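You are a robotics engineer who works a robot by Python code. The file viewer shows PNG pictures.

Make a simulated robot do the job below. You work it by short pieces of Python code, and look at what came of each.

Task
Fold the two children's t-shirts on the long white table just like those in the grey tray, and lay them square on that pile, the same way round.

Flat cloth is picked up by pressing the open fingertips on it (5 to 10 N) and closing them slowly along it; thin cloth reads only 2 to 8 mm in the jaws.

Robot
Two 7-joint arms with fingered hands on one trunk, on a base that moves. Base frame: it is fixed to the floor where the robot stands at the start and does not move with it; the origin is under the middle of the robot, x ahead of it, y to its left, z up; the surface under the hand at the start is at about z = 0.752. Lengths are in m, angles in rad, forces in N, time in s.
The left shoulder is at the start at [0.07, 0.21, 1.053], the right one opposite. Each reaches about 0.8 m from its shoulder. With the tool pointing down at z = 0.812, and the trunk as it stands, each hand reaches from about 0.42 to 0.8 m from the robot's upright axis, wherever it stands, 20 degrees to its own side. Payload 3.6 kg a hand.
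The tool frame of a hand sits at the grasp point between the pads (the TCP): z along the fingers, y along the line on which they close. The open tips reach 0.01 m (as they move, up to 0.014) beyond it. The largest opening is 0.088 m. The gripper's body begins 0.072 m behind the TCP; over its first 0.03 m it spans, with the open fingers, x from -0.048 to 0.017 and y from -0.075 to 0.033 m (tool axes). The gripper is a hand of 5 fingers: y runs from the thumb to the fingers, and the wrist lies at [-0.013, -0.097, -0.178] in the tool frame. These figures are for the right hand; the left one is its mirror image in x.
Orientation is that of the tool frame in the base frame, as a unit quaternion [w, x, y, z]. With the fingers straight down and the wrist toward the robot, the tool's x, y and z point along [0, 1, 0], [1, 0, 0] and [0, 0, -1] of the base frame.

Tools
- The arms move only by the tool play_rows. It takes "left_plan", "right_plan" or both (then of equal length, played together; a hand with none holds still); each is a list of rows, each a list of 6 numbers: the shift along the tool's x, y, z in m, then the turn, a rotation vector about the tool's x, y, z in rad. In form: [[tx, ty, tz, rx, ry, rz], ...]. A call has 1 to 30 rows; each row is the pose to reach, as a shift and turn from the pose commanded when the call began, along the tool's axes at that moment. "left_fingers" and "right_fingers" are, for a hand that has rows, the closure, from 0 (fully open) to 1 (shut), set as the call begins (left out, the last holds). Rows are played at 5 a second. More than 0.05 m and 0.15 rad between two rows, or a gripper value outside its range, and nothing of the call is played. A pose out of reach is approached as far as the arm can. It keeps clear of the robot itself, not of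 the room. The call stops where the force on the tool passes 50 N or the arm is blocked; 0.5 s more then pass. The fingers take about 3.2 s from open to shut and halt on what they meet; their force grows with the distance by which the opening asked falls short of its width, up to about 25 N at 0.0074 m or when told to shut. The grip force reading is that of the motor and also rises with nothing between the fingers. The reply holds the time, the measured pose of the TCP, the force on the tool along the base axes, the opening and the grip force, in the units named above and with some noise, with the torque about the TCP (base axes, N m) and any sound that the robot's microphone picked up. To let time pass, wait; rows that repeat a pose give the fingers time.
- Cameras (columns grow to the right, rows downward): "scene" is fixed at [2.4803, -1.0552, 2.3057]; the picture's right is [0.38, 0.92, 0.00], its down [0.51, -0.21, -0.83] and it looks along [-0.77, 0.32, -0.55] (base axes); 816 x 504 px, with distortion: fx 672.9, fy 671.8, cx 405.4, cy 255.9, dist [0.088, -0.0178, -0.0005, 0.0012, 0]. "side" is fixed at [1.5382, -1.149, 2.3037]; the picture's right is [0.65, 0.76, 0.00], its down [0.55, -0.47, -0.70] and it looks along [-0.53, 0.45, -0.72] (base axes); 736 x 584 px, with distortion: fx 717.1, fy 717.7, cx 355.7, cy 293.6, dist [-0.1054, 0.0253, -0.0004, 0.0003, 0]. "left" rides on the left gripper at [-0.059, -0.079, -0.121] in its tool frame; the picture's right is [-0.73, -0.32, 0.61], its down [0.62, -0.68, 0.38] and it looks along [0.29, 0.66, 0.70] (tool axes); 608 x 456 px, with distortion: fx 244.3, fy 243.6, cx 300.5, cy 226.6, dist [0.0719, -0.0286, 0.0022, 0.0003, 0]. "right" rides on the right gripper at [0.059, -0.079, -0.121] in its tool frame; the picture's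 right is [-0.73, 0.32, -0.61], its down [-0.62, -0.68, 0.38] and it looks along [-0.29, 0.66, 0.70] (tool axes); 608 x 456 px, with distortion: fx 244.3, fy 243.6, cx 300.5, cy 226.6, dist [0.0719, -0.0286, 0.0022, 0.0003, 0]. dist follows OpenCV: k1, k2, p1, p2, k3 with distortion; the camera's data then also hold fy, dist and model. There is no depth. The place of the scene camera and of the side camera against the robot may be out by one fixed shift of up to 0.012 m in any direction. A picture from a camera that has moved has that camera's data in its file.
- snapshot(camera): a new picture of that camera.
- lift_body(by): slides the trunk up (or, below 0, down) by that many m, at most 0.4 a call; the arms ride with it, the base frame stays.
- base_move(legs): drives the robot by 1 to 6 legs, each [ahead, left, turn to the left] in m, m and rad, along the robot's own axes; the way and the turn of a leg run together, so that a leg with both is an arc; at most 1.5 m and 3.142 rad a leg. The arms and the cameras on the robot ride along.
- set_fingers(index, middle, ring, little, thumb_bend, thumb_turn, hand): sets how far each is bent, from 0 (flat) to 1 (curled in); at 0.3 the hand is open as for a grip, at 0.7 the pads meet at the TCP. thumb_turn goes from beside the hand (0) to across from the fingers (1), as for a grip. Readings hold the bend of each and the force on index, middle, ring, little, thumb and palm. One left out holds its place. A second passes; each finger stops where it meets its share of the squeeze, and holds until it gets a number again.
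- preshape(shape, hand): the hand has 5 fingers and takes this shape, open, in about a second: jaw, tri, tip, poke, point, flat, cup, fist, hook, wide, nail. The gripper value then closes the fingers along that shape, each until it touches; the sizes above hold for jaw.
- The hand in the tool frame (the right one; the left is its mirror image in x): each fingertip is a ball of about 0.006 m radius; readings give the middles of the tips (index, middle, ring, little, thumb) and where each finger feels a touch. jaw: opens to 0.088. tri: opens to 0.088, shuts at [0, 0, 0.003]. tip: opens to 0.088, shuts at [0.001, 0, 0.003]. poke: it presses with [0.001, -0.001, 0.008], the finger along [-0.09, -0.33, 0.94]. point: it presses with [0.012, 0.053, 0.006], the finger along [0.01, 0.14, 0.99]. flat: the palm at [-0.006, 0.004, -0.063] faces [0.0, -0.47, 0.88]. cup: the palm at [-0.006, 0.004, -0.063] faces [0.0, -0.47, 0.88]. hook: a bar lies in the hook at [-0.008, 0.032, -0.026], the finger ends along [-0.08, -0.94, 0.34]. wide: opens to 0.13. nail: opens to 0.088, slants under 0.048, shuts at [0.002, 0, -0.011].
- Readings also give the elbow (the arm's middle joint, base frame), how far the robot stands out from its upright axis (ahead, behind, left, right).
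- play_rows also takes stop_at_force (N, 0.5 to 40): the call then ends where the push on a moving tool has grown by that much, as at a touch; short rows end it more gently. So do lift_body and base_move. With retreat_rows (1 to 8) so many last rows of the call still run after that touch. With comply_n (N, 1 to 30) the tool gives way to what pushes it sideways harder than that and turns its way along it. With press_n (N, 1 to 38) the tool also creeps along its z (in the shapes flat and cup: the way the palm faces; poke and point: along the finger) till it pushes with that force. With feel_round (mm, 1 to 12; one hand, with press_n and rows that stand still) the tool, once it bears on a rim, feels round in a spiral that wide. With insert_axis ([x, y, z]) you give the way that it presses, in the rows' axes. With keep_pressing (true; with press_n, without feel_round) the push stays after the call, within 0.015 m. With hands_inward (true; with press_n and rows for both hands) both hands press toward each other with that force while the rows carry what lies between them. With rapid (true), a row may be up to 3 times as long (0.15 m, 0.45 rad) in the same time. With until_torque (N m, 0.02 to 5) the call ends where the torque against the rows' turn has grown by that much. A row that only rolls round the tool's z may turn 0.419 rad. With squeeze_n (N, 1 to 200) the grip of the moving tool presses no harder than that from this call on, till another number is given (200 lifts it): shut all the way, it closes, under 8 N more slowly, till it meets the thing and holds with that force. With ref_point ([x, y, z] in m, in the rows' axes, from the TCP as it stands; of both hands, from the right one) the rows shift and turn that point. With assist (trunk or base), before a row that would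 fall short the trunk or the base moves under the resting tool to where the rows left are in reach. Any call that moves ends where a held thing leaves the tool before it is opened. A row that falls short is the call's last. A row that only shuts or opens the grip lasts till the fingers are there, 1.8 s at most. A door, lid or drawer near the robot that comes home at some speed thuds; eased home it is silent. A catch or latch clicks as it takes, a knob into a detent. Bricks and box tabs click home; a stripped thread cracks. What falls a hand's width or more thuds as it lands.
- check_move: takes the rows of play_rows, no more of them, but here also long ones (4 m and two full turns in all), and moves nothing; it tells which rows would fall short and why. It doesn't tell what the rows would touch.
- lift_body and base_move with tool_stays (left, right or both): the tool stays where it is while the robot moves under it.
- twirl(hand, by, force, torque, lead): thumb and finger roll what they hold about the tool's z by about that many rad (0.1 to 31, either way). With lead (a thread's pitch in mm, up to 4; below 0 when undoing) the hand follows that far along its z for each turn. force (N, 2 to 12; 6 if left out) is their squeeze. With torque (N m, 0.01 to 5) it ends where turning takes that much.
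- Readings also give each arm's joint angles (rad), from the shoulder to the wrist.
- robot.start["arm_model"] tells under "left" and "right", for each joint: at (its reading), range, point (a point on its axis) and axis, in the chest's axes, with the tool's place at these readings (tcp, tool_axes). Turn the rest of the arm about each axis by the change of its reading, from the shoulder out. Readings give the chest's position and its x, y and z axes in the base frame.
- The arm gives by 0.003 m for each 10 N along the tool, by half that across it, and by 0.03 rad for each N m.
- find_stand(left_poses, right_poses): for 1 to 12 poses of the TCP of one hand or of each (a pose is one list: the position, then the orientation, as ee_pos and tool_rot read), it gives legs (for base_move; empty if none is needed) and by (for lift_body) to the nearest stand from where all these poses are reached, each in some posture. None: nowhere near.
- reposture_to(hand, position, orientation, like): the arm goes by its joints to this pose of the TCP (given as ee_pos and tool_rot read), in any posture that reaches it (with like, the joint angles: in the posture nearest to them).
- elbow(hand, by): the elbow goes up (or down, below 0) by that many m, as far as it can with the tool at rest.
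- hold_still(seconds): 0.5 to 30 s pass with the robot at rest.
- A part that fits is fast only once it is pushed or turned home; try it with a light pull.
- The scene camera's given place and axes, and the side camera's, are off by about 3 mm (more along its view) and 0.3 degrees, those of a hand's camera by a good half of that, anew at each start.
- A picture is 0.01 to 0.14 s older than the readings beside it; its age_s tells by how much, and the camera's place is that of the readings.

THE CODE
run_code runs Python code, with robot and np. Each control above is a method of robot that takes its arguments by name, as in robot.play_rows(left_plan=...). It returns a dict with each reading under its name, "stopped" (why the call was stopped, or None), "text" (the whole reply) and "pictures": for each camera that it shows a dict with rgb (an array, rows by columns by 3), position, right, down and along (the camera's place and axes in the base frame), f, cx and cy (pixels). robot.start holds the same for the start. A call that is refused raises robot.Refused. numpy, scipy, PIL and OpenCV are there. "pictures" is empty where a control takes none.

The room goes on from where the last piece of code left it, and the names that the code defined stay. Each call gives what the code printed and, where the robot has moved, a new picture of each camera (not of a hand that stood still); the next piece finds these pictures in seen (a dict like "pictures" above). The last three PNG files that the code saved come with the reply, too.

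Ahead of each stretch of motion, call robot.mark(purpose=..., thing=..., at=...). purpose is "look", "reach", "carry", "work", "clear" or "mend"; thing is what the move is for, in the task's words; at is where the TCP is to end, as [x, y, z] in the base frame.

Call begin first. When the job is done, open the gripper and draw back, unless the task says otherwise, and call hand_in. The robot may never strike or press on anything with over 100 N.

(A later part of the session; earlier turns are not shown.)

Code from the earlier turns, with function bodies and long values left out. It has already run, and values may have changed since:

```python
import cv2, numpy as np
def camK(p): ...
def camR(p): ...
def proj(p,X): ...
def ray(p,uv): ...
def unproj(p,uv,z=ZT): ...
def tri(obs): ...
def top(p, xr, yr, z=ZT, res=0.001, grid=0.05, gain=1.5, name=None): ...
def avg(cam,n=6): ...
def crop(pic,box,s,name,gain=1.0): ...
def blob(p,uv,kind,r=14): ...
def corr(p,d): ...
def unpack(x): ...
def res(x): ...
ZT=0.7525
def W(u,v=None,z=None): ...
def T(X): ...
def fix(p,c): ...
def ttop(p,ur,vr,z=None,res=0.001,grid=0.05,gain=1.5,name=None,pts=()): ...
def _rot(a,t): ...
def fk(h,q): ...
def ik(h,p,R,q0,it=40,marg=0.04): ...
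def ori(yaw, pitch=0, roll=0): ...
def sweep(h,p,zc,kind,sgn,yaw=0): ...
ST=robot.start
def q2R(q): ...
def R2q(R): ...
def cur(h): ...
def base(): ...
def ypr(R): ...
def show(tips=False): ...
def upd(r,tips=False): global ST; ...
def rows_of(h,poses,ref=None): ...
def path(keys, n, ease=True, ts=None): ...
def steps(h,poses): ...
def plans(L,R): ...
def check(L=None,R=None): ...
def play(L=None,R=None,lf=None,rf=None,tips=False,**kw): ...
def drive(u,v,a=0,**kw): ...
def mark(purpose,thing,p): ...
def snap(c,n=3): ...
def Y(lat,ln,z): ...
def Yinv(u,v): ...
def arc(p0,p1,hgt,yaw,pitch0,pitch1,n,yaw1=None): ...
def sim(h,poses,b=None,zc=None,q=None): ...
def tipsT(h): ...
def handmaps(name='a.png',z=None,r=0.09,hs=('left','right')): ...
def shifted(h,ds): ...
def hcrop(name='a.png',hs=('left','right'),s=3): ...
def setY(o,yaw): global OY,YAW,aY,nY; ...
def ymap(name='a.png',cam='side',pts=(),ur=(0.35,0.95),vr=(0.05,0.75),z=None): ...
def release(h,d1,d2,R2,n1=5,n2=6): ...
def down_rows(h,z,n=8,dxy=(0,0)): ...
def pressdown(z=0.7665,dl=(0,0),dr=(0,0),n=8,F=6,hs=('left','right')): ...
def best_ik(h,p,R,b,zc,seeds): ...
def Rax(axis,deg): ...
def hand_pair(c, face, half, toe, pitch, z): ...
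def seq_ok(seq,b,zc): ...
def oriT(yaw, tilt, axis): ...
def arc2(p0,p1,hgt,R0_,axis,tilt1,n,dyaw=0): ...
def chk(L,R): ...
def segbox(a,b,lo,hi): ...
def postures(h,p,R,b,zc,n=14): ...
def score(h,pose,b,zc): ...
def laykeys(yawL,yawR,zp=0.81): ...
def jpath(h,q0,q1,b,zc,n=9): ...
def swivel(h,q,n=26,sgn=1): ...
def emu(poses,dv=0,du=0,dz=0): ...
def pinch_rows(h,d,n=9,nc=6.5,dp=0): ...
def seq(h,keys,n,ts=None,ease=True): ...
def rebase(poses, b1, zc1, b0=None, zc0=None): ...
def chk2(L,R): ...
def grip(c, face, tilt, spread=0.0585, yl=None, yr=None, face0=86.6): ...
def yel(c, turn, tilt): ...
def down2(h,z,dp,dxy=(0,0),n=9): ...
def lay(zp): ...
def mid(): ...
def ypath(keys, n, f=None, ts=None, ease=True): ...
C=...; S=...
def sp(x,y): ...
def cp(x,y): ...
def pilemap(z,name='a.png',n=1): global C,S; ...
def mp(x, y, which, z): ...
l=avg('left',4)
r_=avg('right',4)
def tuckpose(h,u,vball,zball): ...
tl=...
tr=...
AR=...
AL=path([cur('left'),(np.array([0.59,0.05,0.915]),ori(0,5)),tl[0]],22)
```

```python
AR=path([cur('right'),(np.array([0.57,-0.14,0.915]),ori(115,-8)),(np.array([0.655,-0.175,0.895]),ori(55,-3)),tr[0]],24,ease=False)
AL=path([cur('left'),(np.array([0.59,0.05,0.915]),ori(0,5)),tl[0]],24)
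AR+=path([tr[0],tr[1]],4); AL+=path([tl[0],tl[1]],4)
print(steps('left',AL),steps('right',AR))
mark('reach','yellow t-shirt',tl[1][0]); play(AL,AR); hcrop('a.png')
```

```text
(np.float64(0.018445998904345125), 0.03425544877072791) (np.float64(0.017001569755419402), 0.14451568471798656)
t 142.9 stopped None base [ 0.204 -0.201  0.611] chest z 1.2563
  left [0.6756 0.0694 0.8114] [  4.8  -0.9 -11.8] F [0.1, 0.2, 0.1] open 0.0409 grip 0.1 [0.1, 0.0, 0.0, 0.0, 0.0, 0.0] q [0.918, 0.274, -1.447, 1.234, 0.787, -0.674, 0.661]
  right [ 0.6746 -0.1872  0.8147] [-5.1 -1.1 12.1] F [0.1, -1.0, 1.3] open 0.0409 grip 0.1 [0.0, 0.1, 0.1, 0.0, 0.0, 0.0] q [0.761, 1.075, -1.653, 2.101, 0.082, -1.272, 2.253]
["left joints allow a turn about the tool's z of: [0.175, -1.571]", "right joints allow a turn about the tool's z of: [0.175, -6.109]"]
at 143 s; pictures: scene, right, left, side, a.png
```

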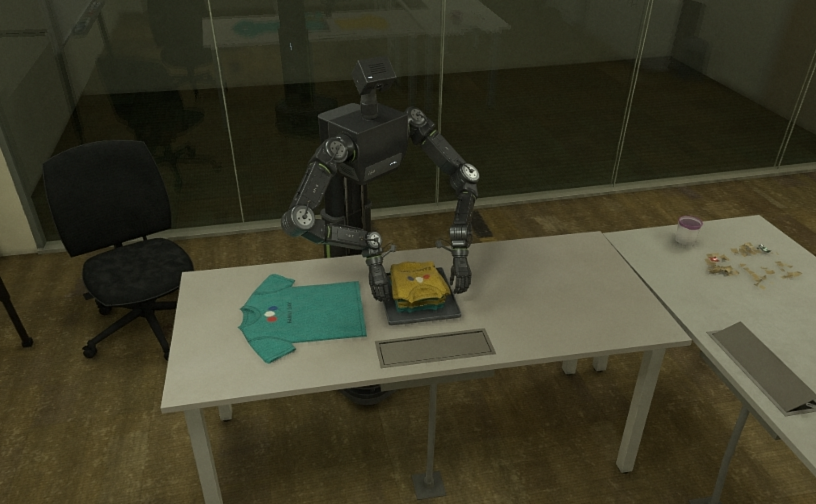

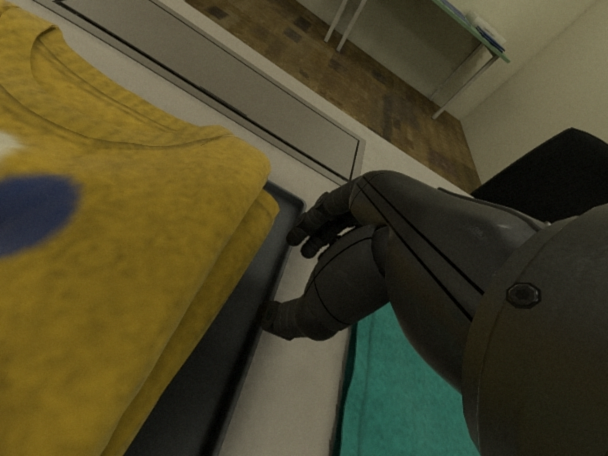

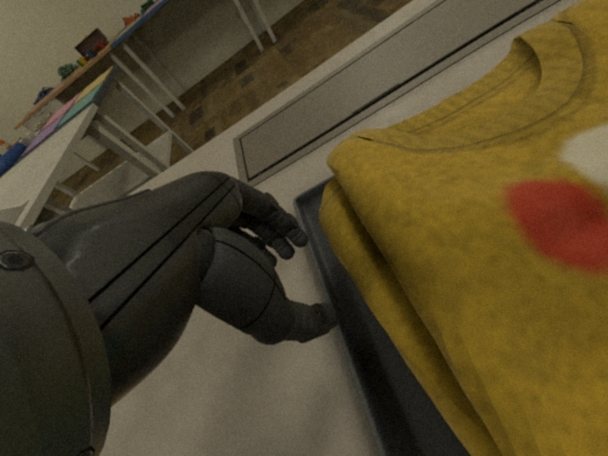

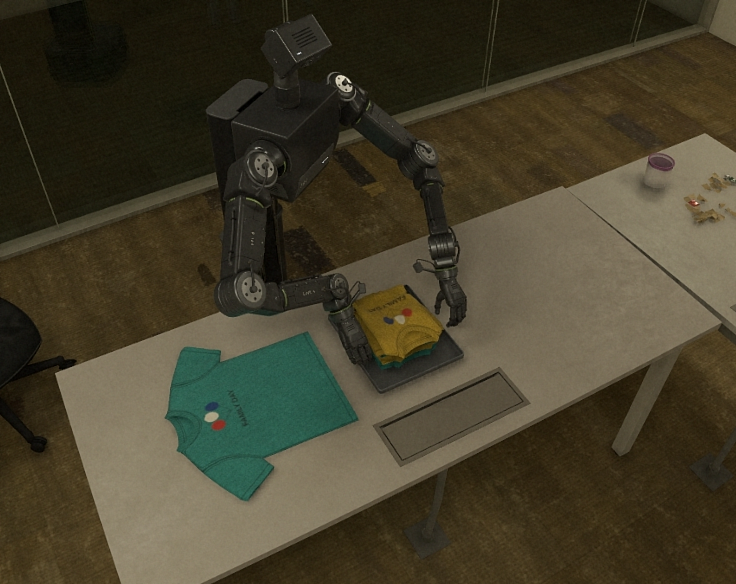

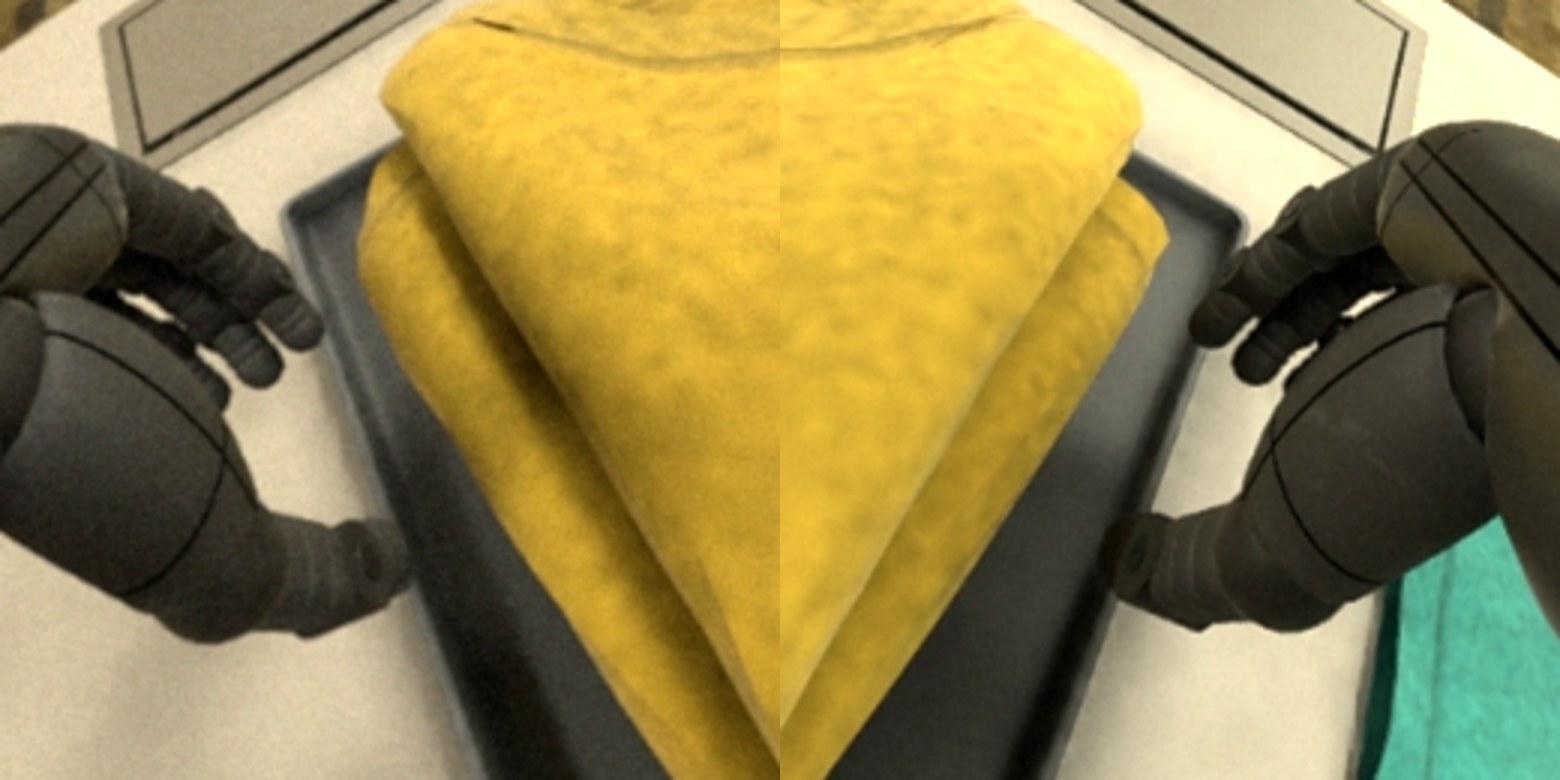

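```python
L=path([cur('left'),tl[2],tl[3]],9); R=path([cur('right'),tr[2],tr[3]],9)
mark('work','yellow t-shirt',tl[3][0]); play(L,R,stop_at_force=5); hcrop('c.png')
```

```text
t 145.7 stopped None base [ 0.204 -0.201  0.611] chest z 1.2563
  left [0.6746 0.0341 0.83  ] [  5.3  -1.  -11.7] F [-0.2, 0.5, -0.1] open 0.0409 grip 0.0 [0.0, 0.0, 0.1, 0.0, 0.0, 0.0] q [0.923, 0.251, -1.452, 1.339, 0.682, -0.77, 0.808]
  right [ 0.6748 -0.1496  0.8298] [-5.  -1.1 12.1] F [-0.4, -1.4, 1.1] open 0.0409 grip 0.0 [0.0, 0.1, 0.1, 0.0, 0.0, 0.0] q [0.826, 0.981, -1.642, 2.093, 0.159, -1.358, 2.225]
["left joints allow a turn about the tool's z of: [0.349, -1.571]", "right joints allow a turn about the tool's z of: [0.698, -6.283]"]
at 146 s; pictures: scene, right, left, side, c.png
```

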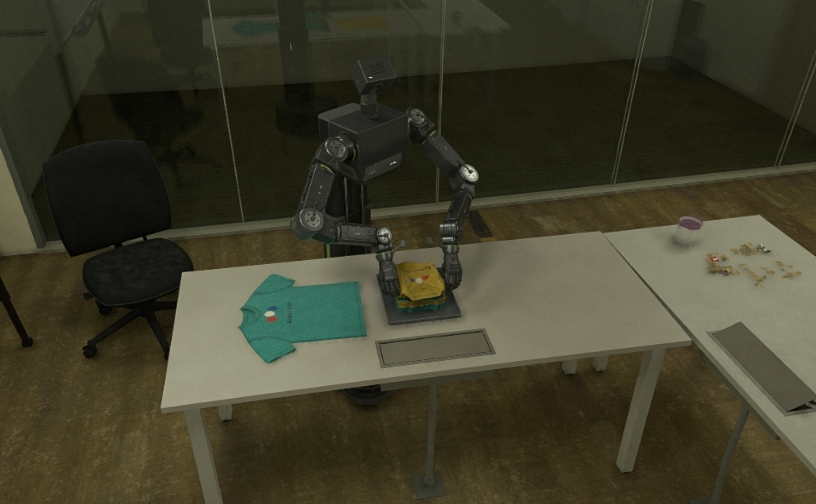

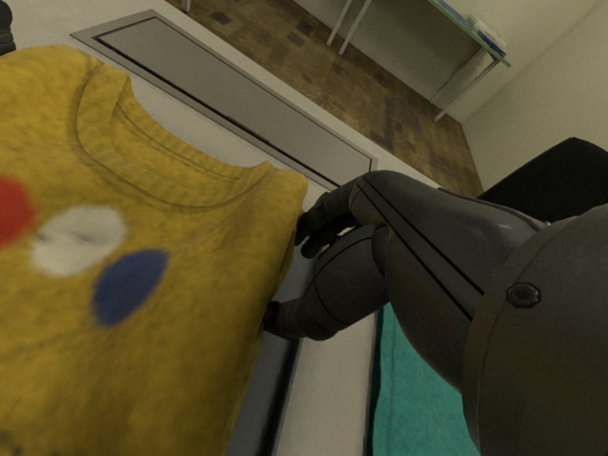

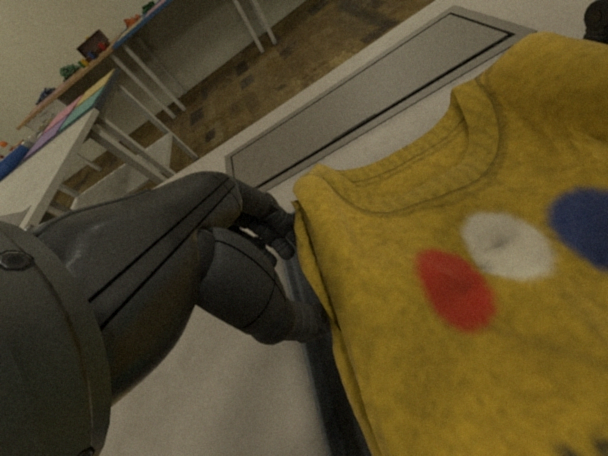

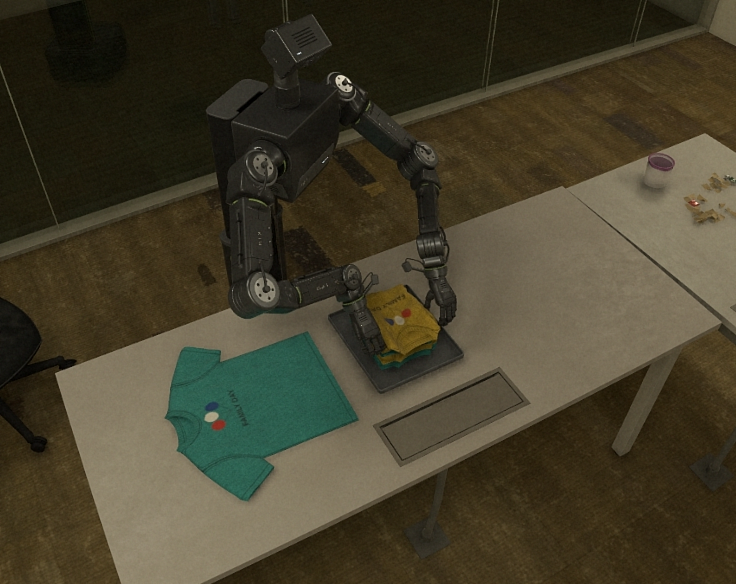

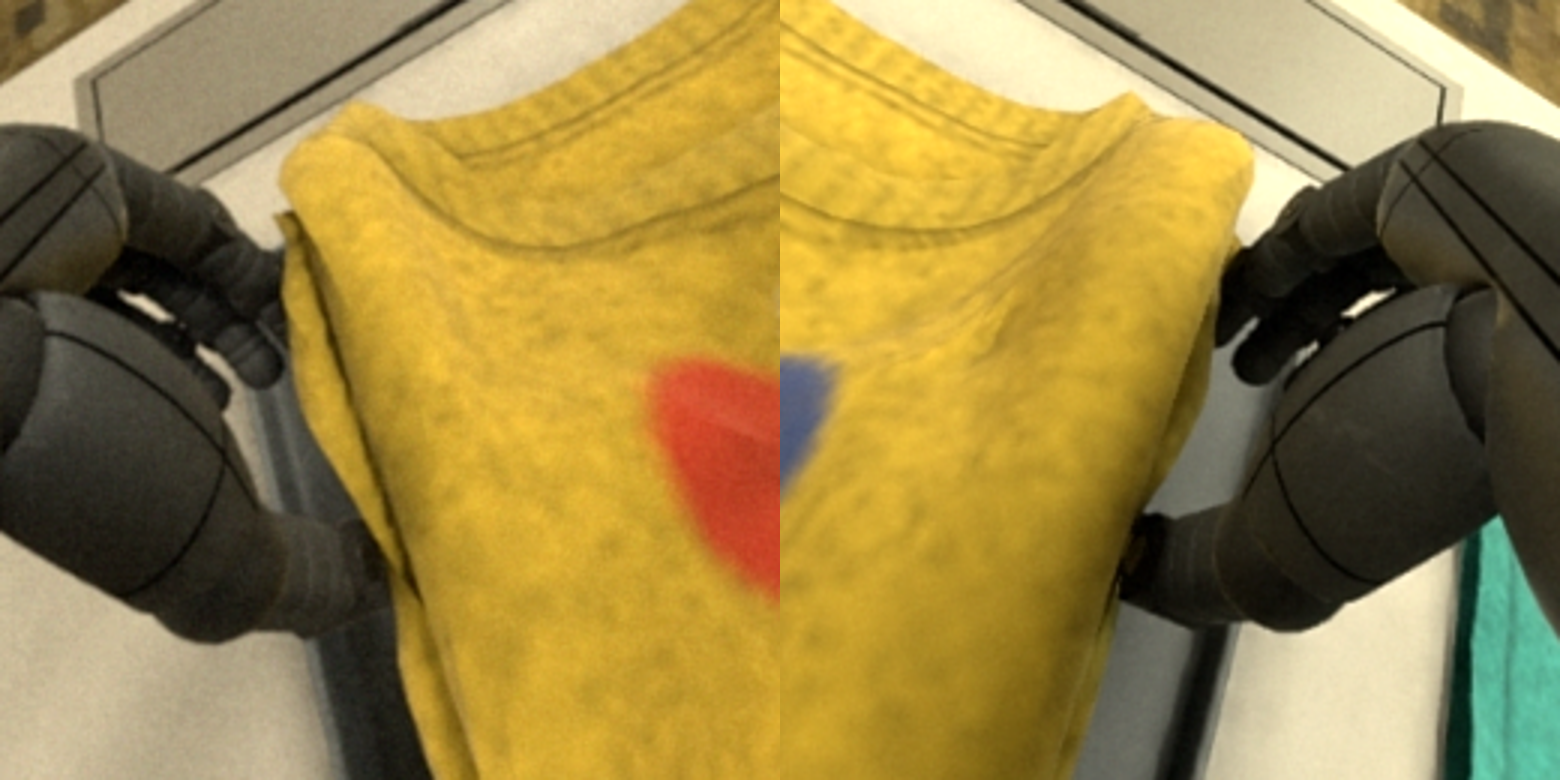

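```python
pl,Rl=cur('left'); pr,Rr_=cur('right')
L=path([(pl,Rl),(pl+[0,0.014,0.008],Rl),(pl+[0,0.026,0.04],Rl),(pl+[0,0.02,0.11],ori(10,0))],9)
R=path([(pr,Rr_),(pr+[0,-0.014,0.008],Rr_),(pr+[0,-0.03,0.04],Rr_),(pr+[0.02,-0.07,0.11],ori(15,3))],9)
if chk(L,R):
    mark('clear','yellow t-shirt',L[-1][0]); play(L,R); pilemap(0.828,n=3)
```

```text
every row is in reach
t 148.6 stopped None base [ 0.204 -0.201  0.611] chest z 1.257
  left [0.6746 0.0544 0.94  ] [ 9.8 -0.4 -0.3] F [0.3, 0.0, -0.3] open 0.0409 grip 0.1 [0.1, 0.1, 0.1, 0.0, 0.1, 0.0] q [1.115, 0.286, -1.433, 1.606, 0.628, -1.176, 0.951]
  right [ 0.6949 -0.2192  0.94  ] [14.9  3.2 -0.3] F [-0.3, -0.3, 0.4] open 0.0409 grip 0.0 [0.1, 0.0, 0.0, 0.0, 0.0, 0.0] q [0.998, 1.365, -1.578, 2.412, 0.325, -1.297, 1.674]
["left joints allow a turn about the tool's z of: [1.745, -1.571]", "right joints allow a turn about the tool's z of: [0.0, -0.873]"]
at 149 s; pictures: scene, right, left, side, a.png, b.png
```

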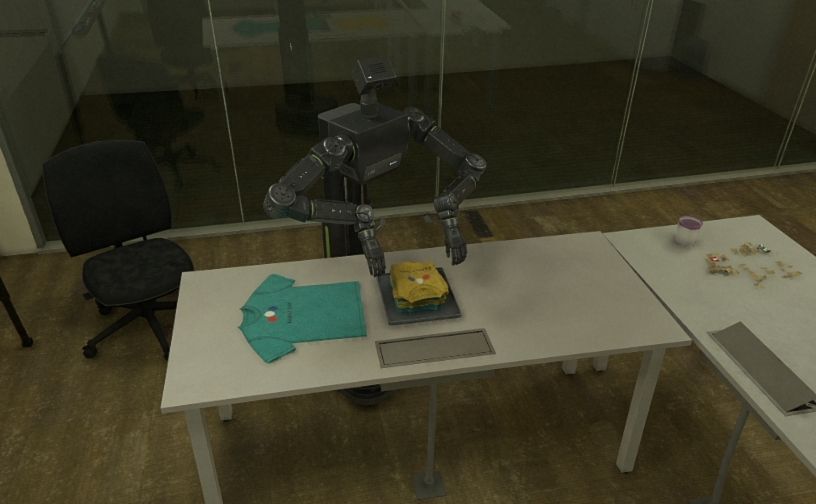

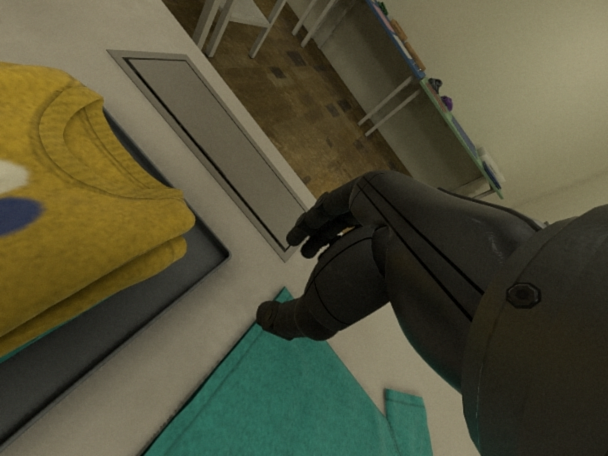

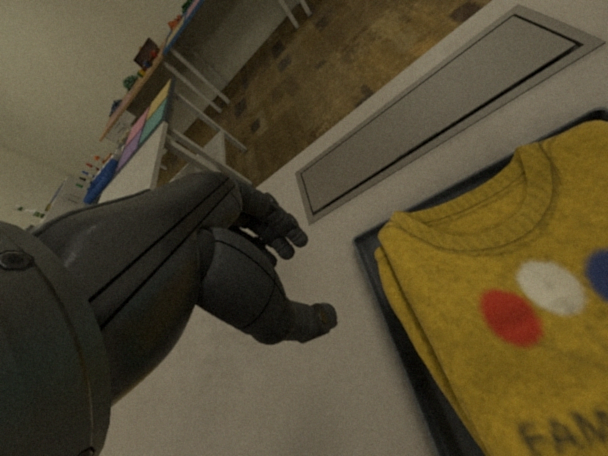

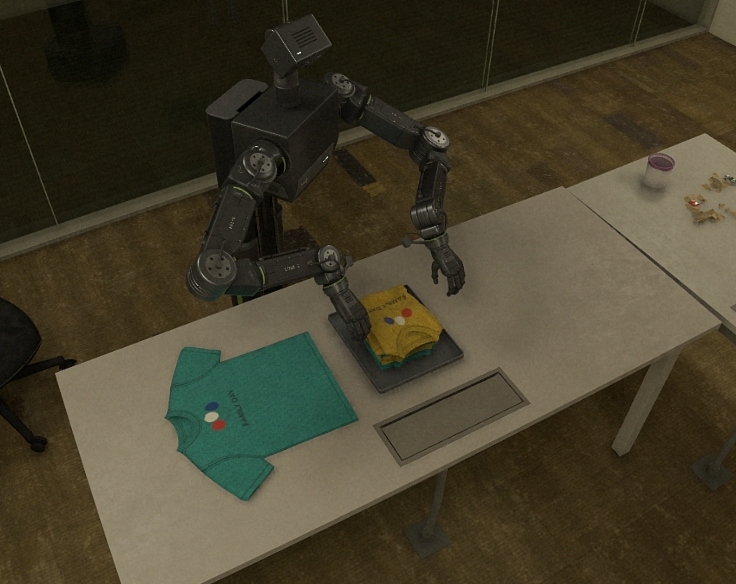

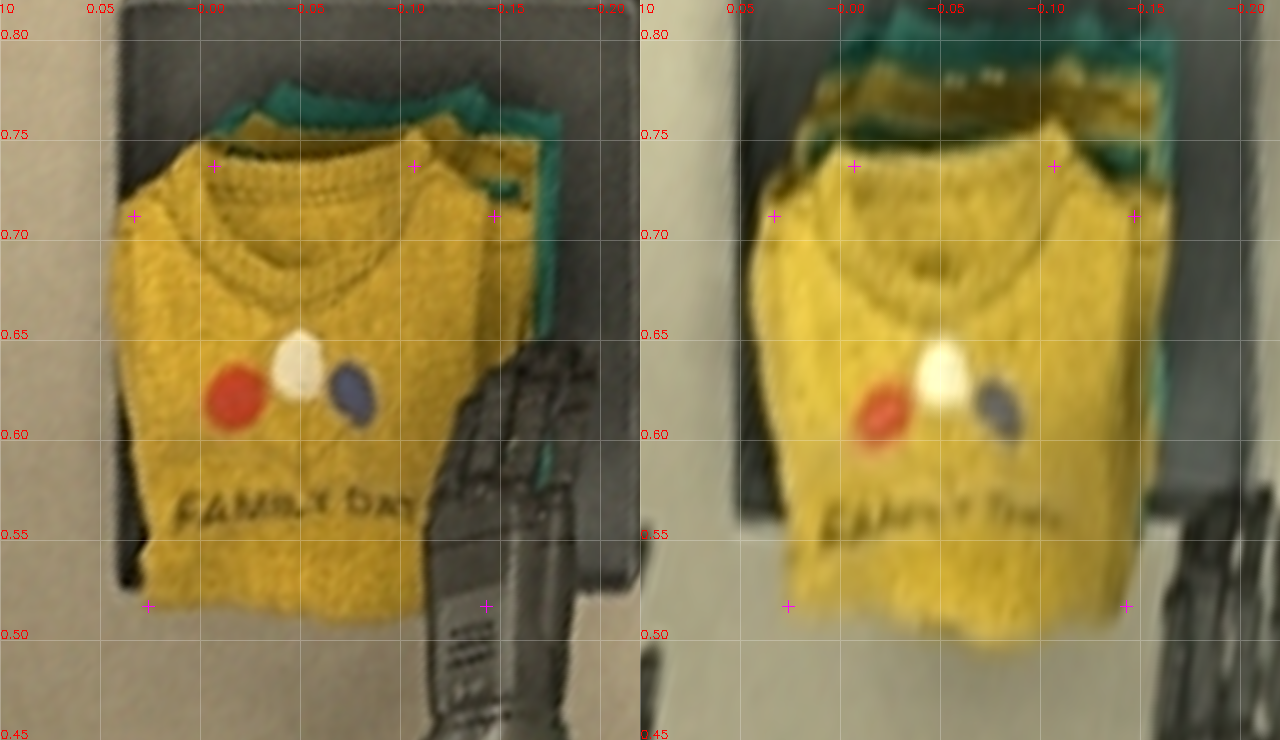

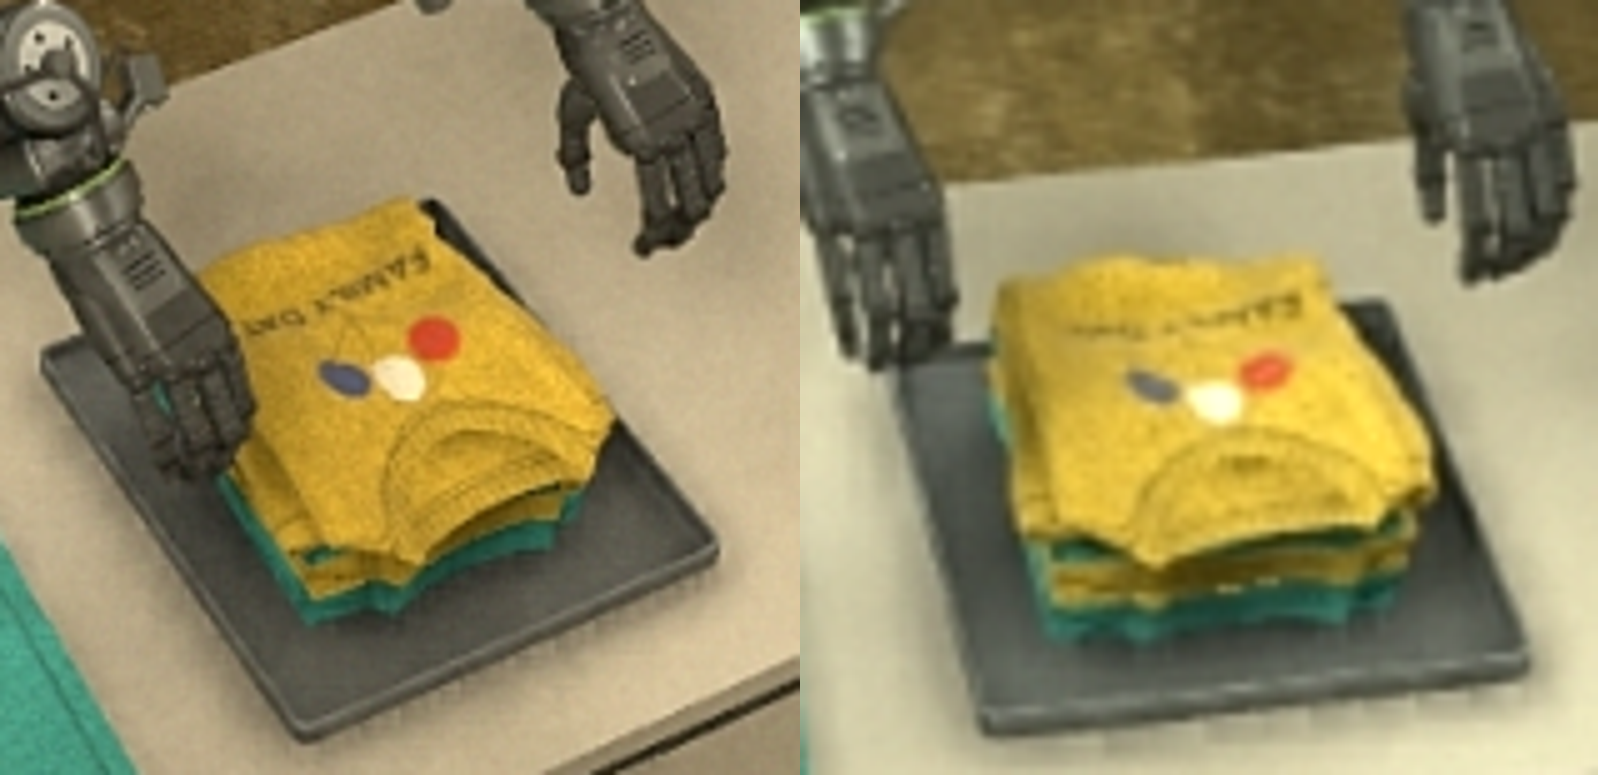

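```python
# teal frame: origin at the hem's middle, lat away from the robot, ln toward the collar
def setT(o,yaw):
    global TY,nT,aT,OT
    TY=yaw; nT=np.array([np.cos(np.radians(yaw)),np.sin(np.radians(yaw)),0]); aT=np.array([nT[1],-nT[0],0]); OT=np.array([o[0],o[1],0])
def G(lat,ln,z): return OT+lat*nT+ln*aT+[0,0,z]
def Ginv(p): d=np.array([p[0],p[1],0])-OT; return np.round([d@nT,d@aT],4)
setT((0.6595,-0.275),-2.5)
for p in[(0.492,-0.267),(0.827,-0.283),(0.585,-0.725),(0.695,-0.728),(0.85,-0.532),(0.905,-0.623),(0.38,-0.598)]: print(Ginv(p))
gL=(G(0.155,0.026,ZT+0.024),ori(TY)); gR=(G(0.237,0.325,ZT+0.026),ori(TY+15.6))
vL=-0.305; vR=-0.605
def zkeys(u0=0.965,uf=0.59):
    # (u_hem,z_hem,u_sleeve,z_sleeve,pitch)
    return [(0.795,ZT+0.01,0.862,ZT+0.01,0),(0.80,ZT+0.07,0.83,ZT+0.135,8),(0.84,ZT+0.24,0.845,ZT+0.325,30),(0.90,ZT+0.40,0.90,ZT+0.484,45),(u0,ZT+0.405,u0,ZT+0.489,50),(u0-0.06,ZT+0.36,u0-0.06,ZT+0.444,45),(u0-0.22,ZT+0.225,u0-0.22,ZT+0.309,20),(uf+0.04,ZT+0.10,uf+0.04,ZT+0.184,-5),(uf-0.01,ZT+0.045,uf-0.025,ZT+0.125,-15),(uf+0.025,ZT+0.04,uf+0.07,ZT+0.10,-15),(uf+0.04,ZT+0.018,uf+0.125,ZT+0.02,-12)]
def zposes(K): return [(np.array([k[0],vL,k[1]]),ori(0,k[4])) for k in K],[(np.array([k[2],vR,k[3]]),ori(12,k[4])) for k in K]
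for b1,zc1 in[((0.225,-0.455,0),1.15),((0.2,-0.455,0),1.15),((0.225,-0.455,0),1.2)]:
    L,R=zposes(zkeys()); L=[(gL[0]+[0,0,0.08],gL[1]),gL]+L; R=[(gR[0]+[0,0,0.08],gR[1]),gR]+R
    print(b1,zc1); chk2(rebase(L,b1,zc1),rebase(R,b1,zc1))
```

```text
[-0.1677 -0.0007]
[0.1677 0.0007]
[-0.0548  0.4528]
[0.0552 0.451 ]
[0.2015 0.2484]
[0.2604 0.337 ]
[-0.2651  0.3349]
(0.225, -0.455, 0) 1.15
every row is in reach
(0.2, -0.455, 0) 1.15
every row is in reach
(0.225, -0.455, 0) 1.2
every row is in reach
at 149 s; pictures: scene, side
```

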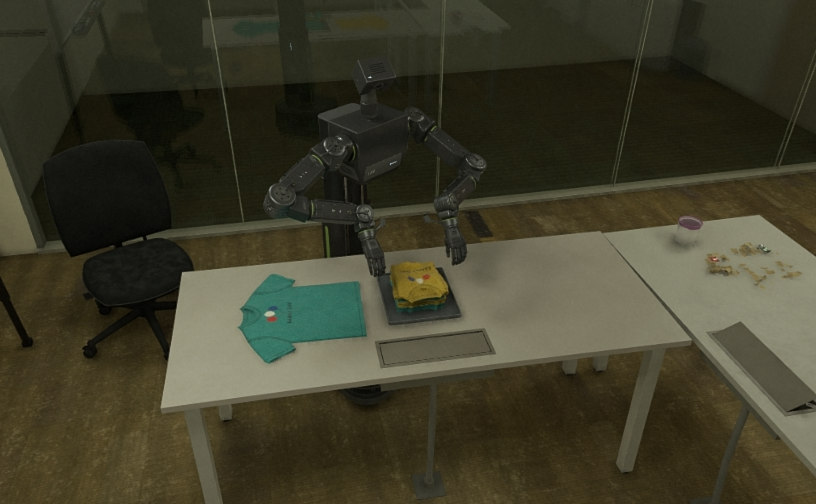

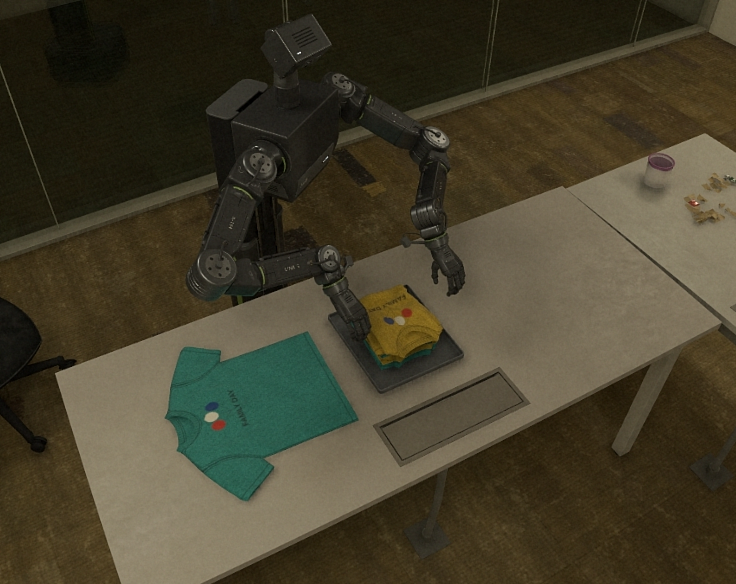

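```python
mark('reach','teal t-shirt',gL[0])
drive(0.225,-0.46,0)
upd(robot.lift_body(by=-0.09))
AL=path([cur('left'),(gL[0]+[-0.01,-0.05,0.05],ori(TY-5)),gL],11); AR=path([cur('right'),(gR[0]+[-0.05,-0.03,0.05],ori(TY+8)),gR],11)
print(steps('left',AL),steps('right',AR))
L,R=zposes(zkeys())
if chk(AL+L,AR+R) and max(steps('left',AL)[0],steps('right',AR)[0])<0.05:
    play(AL,AR); handmaps()
```

```text
t 151.1 stopped None base [ 0.224 -0.463  0.003] chest z 1.257
  left [ 0.7567 -0.5215  0.9402] [-24.9  -0.4  -0.1] F [0.4, -0.1, 0.2] open 0.0409 grip 0.1 [0.0, 0.0, 0.1, 0.0, 0.0, 0.0] q [1.115, 0.286, -1.433, 1.606, 0.628, -1.176, 0.951]
  right [ 0.6175 -0.757   0.9394] [-19.8   3.2  -0.2] F [-0.9, -0.3, 0.1] open 0.0409 grip 0.1 [0.0, 0.1, 0.0, 0.1, 0.0, 0.0] q [0.997, 1.361, -1.578, 2.414, 0.323, -1.3, 1.676]
t 152.9 stopped None base [ 0.224 -0.463  0.003] chest z 1.1672
  left [ 0.7569 -0.5203  0.8507] [-24.9  -0.4  -0.2] F [0.2, -0.1, 0.1] open 0.0409 grip 0.0 [0.0, 0.0, 0.1, 0.1, 0.0, 0.0] q [1.114, 0.284, -1.429, 1.606, 0.628, -1.178, 0.951]
  right [ 0.6179 -0.7557  0.8505] [-19.8   3.2  -0.2] F [-0.5, -0.1, 0.8] open 0.0409 grip 0.0 [0.0, 0.1, 0.0, 0.0, 0.0, 0.0] q [0.995, 1.363, -1.574, 2.414, 0.325, -1.3, 1.674]
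(np.float64(0.034588205394639866), 0.06501724976110973) (np.float64(0.04670666272624062), 0.08981218695185123)
every row is in reach
t 156.4 stopped None base [ 0.224 -0.463  0.003] chest z 1.1666
  left [ 0.8132 -0.3071  0.7759] [-2.4 -0.1 -0.2] F [0.1, -0.4, 0.1] open 0.0409 grip 0.0 [0.1, 0.0, 0.1, 0.1, 0.0, 0.1] q [0.972, 0.653, -1.37, 1.525, 0.545, -0.983, 1.052]
  right [ 0.8823 -0.6101  0.7764] [13.1 -0.1 -0.2] F [-0.6, -0.2, 0.6] open 0.0409 grip 0.1 [0.1, 0.1, 0.0, 0.0, 0.0, 0.1] q [1.168, 0.483, -1.569, 1.11, 0.908, -0.696, 0.684]
["left joints allow a turn about the tool's z of: [1.745, -1.745]", "right joints allow a turn about the tool's z of: [1.396, -0.175]"]
at 156 s; pictures: scene, right, left, side, a.png
```

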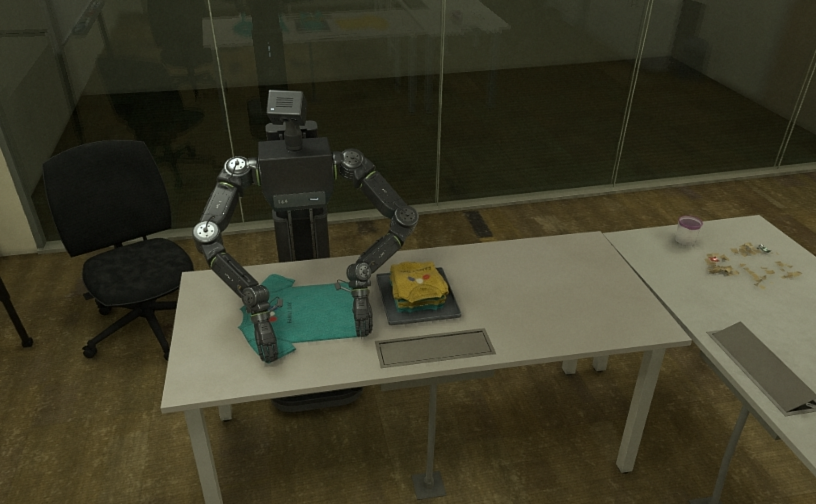

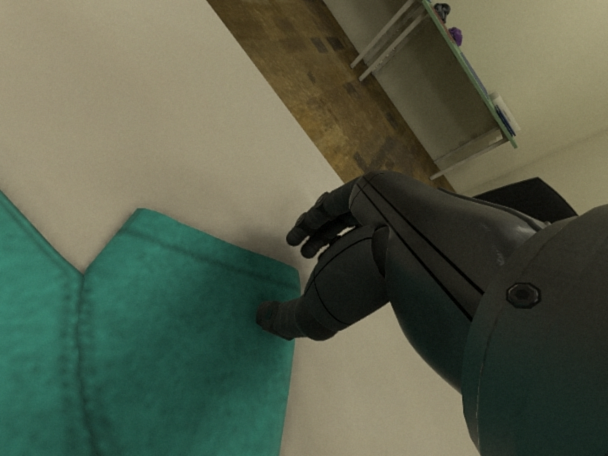

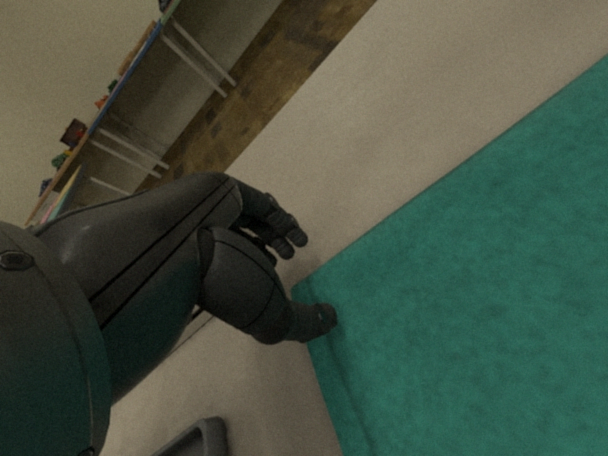

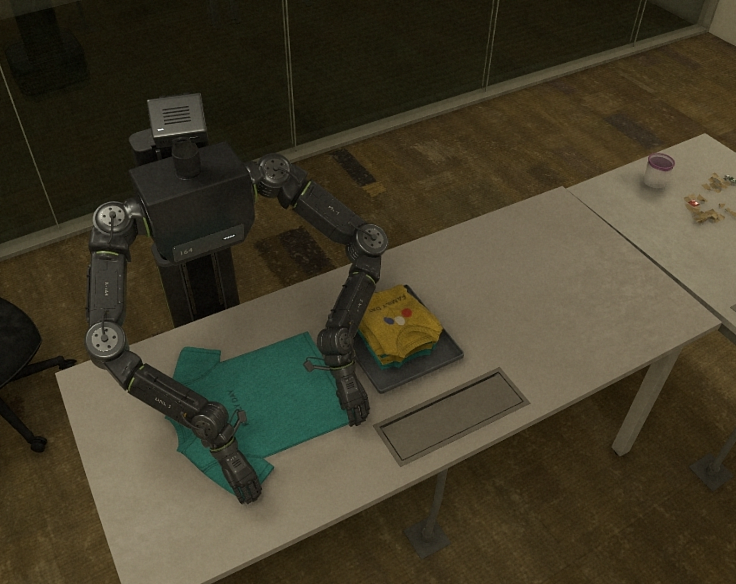

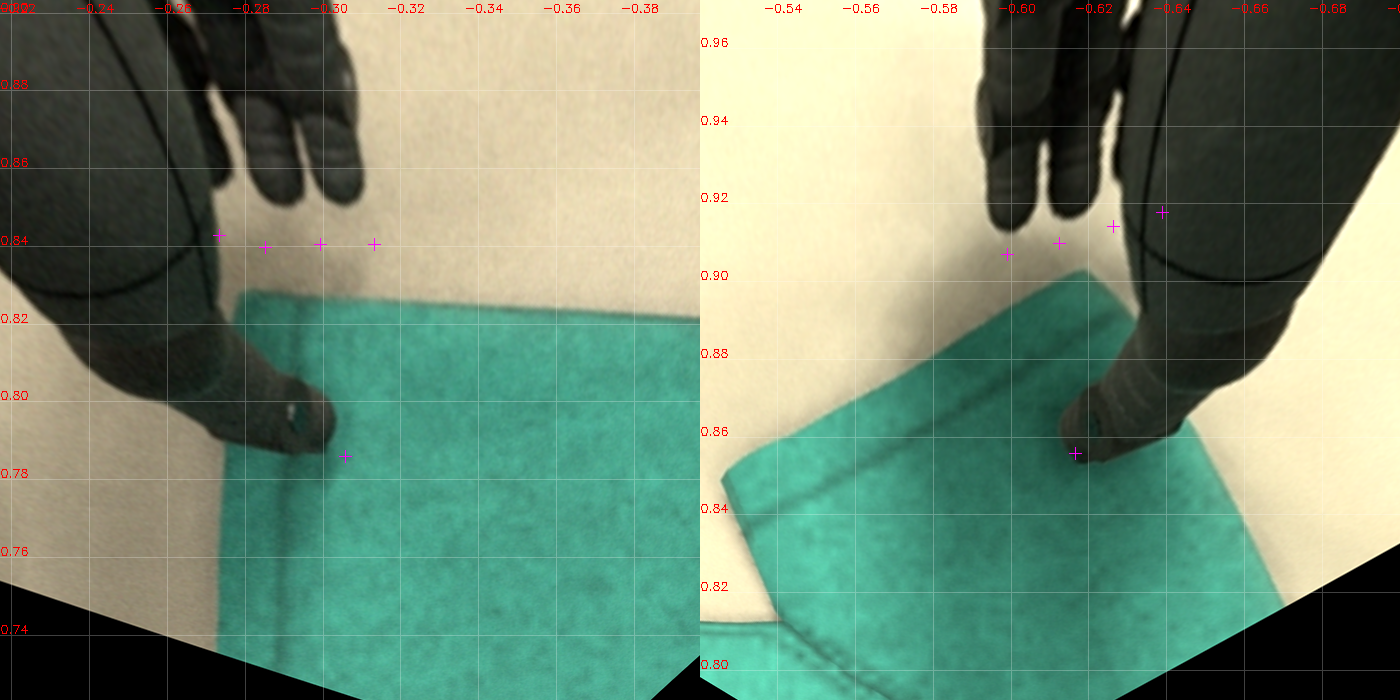

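```python
mark('reach','teal t-shirt',[0.813,-0.307,0.7625])
pressdown(dr=(-0.001,0))
if min(ST['left_force'][2],ST['right_force'][2])>3.5:
    mark('work','teal t-shirt',[0.793,-0.306,0.7625])
    play(pinch_rows('left',-0.020,9),pinch_rows('right',-0.020,9),1.0,1.0,press_n=6); hcrop('b.png')
    print(Ginv(cur('left')[0]),Ginv(cur('right')[0]))
```

```text
t 158.6 stopped None base [ 0.224 -0.463  0.003] chest z 1.1667
  left [ 0.8133 -0.3072  0.7627] [-2.4 -0.2 -0.3] F [0.9, -0.9, 7.3] open 0.0403 grip 0.0 [0.0, 0.1, 0.1, 0.1, 0.0, 0.0] q [0.951, 0.632, -1.372, 1.478, 0.532, -0.951, 1.049]
  right [ 0.8806 -0.6097  0.763 ] [13.1 -0.3 -0.3] F [-0.5, -0.9, 7.7] open 0.0399 grip 0.1 [0.0, 0.1, 0.0, 0.1, 0.1, 0.0] q [1.143, 0.459, -1.567, 1.063, 0.908, -0.668, 0.668]
["left joints allow a turn about the tool's z of: [0.698, -1.745]", "right joints allow a turn about the tool's z of: [1.222, -0.175]"]
t 161.2 stopped None base [ 0.224 -0.463  0.003] chest z 1.1667
  left [ 0.7935 -0.307   0.7632] [-2.4  0.  -0.3] F [-0.2, -0.9, 6.1] open 0.0 grip 25.5 [0.0, 0.1, 0.0, 0.1, 0.1, 0.1] q [0.922, 0.675, -1.367, 1.576, 0.489, -0.984, 1.094]
  right [ 0.8614 -0.6143  0.7635] [13.  -0.  -0.3] F [-0.2, 0.0, 8.6] open 0.0 grip 8.1 [0.0, 0.1, 0.1, 0.1, 0.0, 0.0] q [1.126, 0.531, -1.562, 1.197, 0.824, -0.7, 0.757]
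["left joints allow a turn about the tool's z of: [0.698, -1.745]", "right joints allow a turn about the tool's z of: [1.571, -0.175]"]
[0.1352 0.0261] [0.2165 0.3302]
at 161 s; pictures: scene, right, left, side, b.png
```

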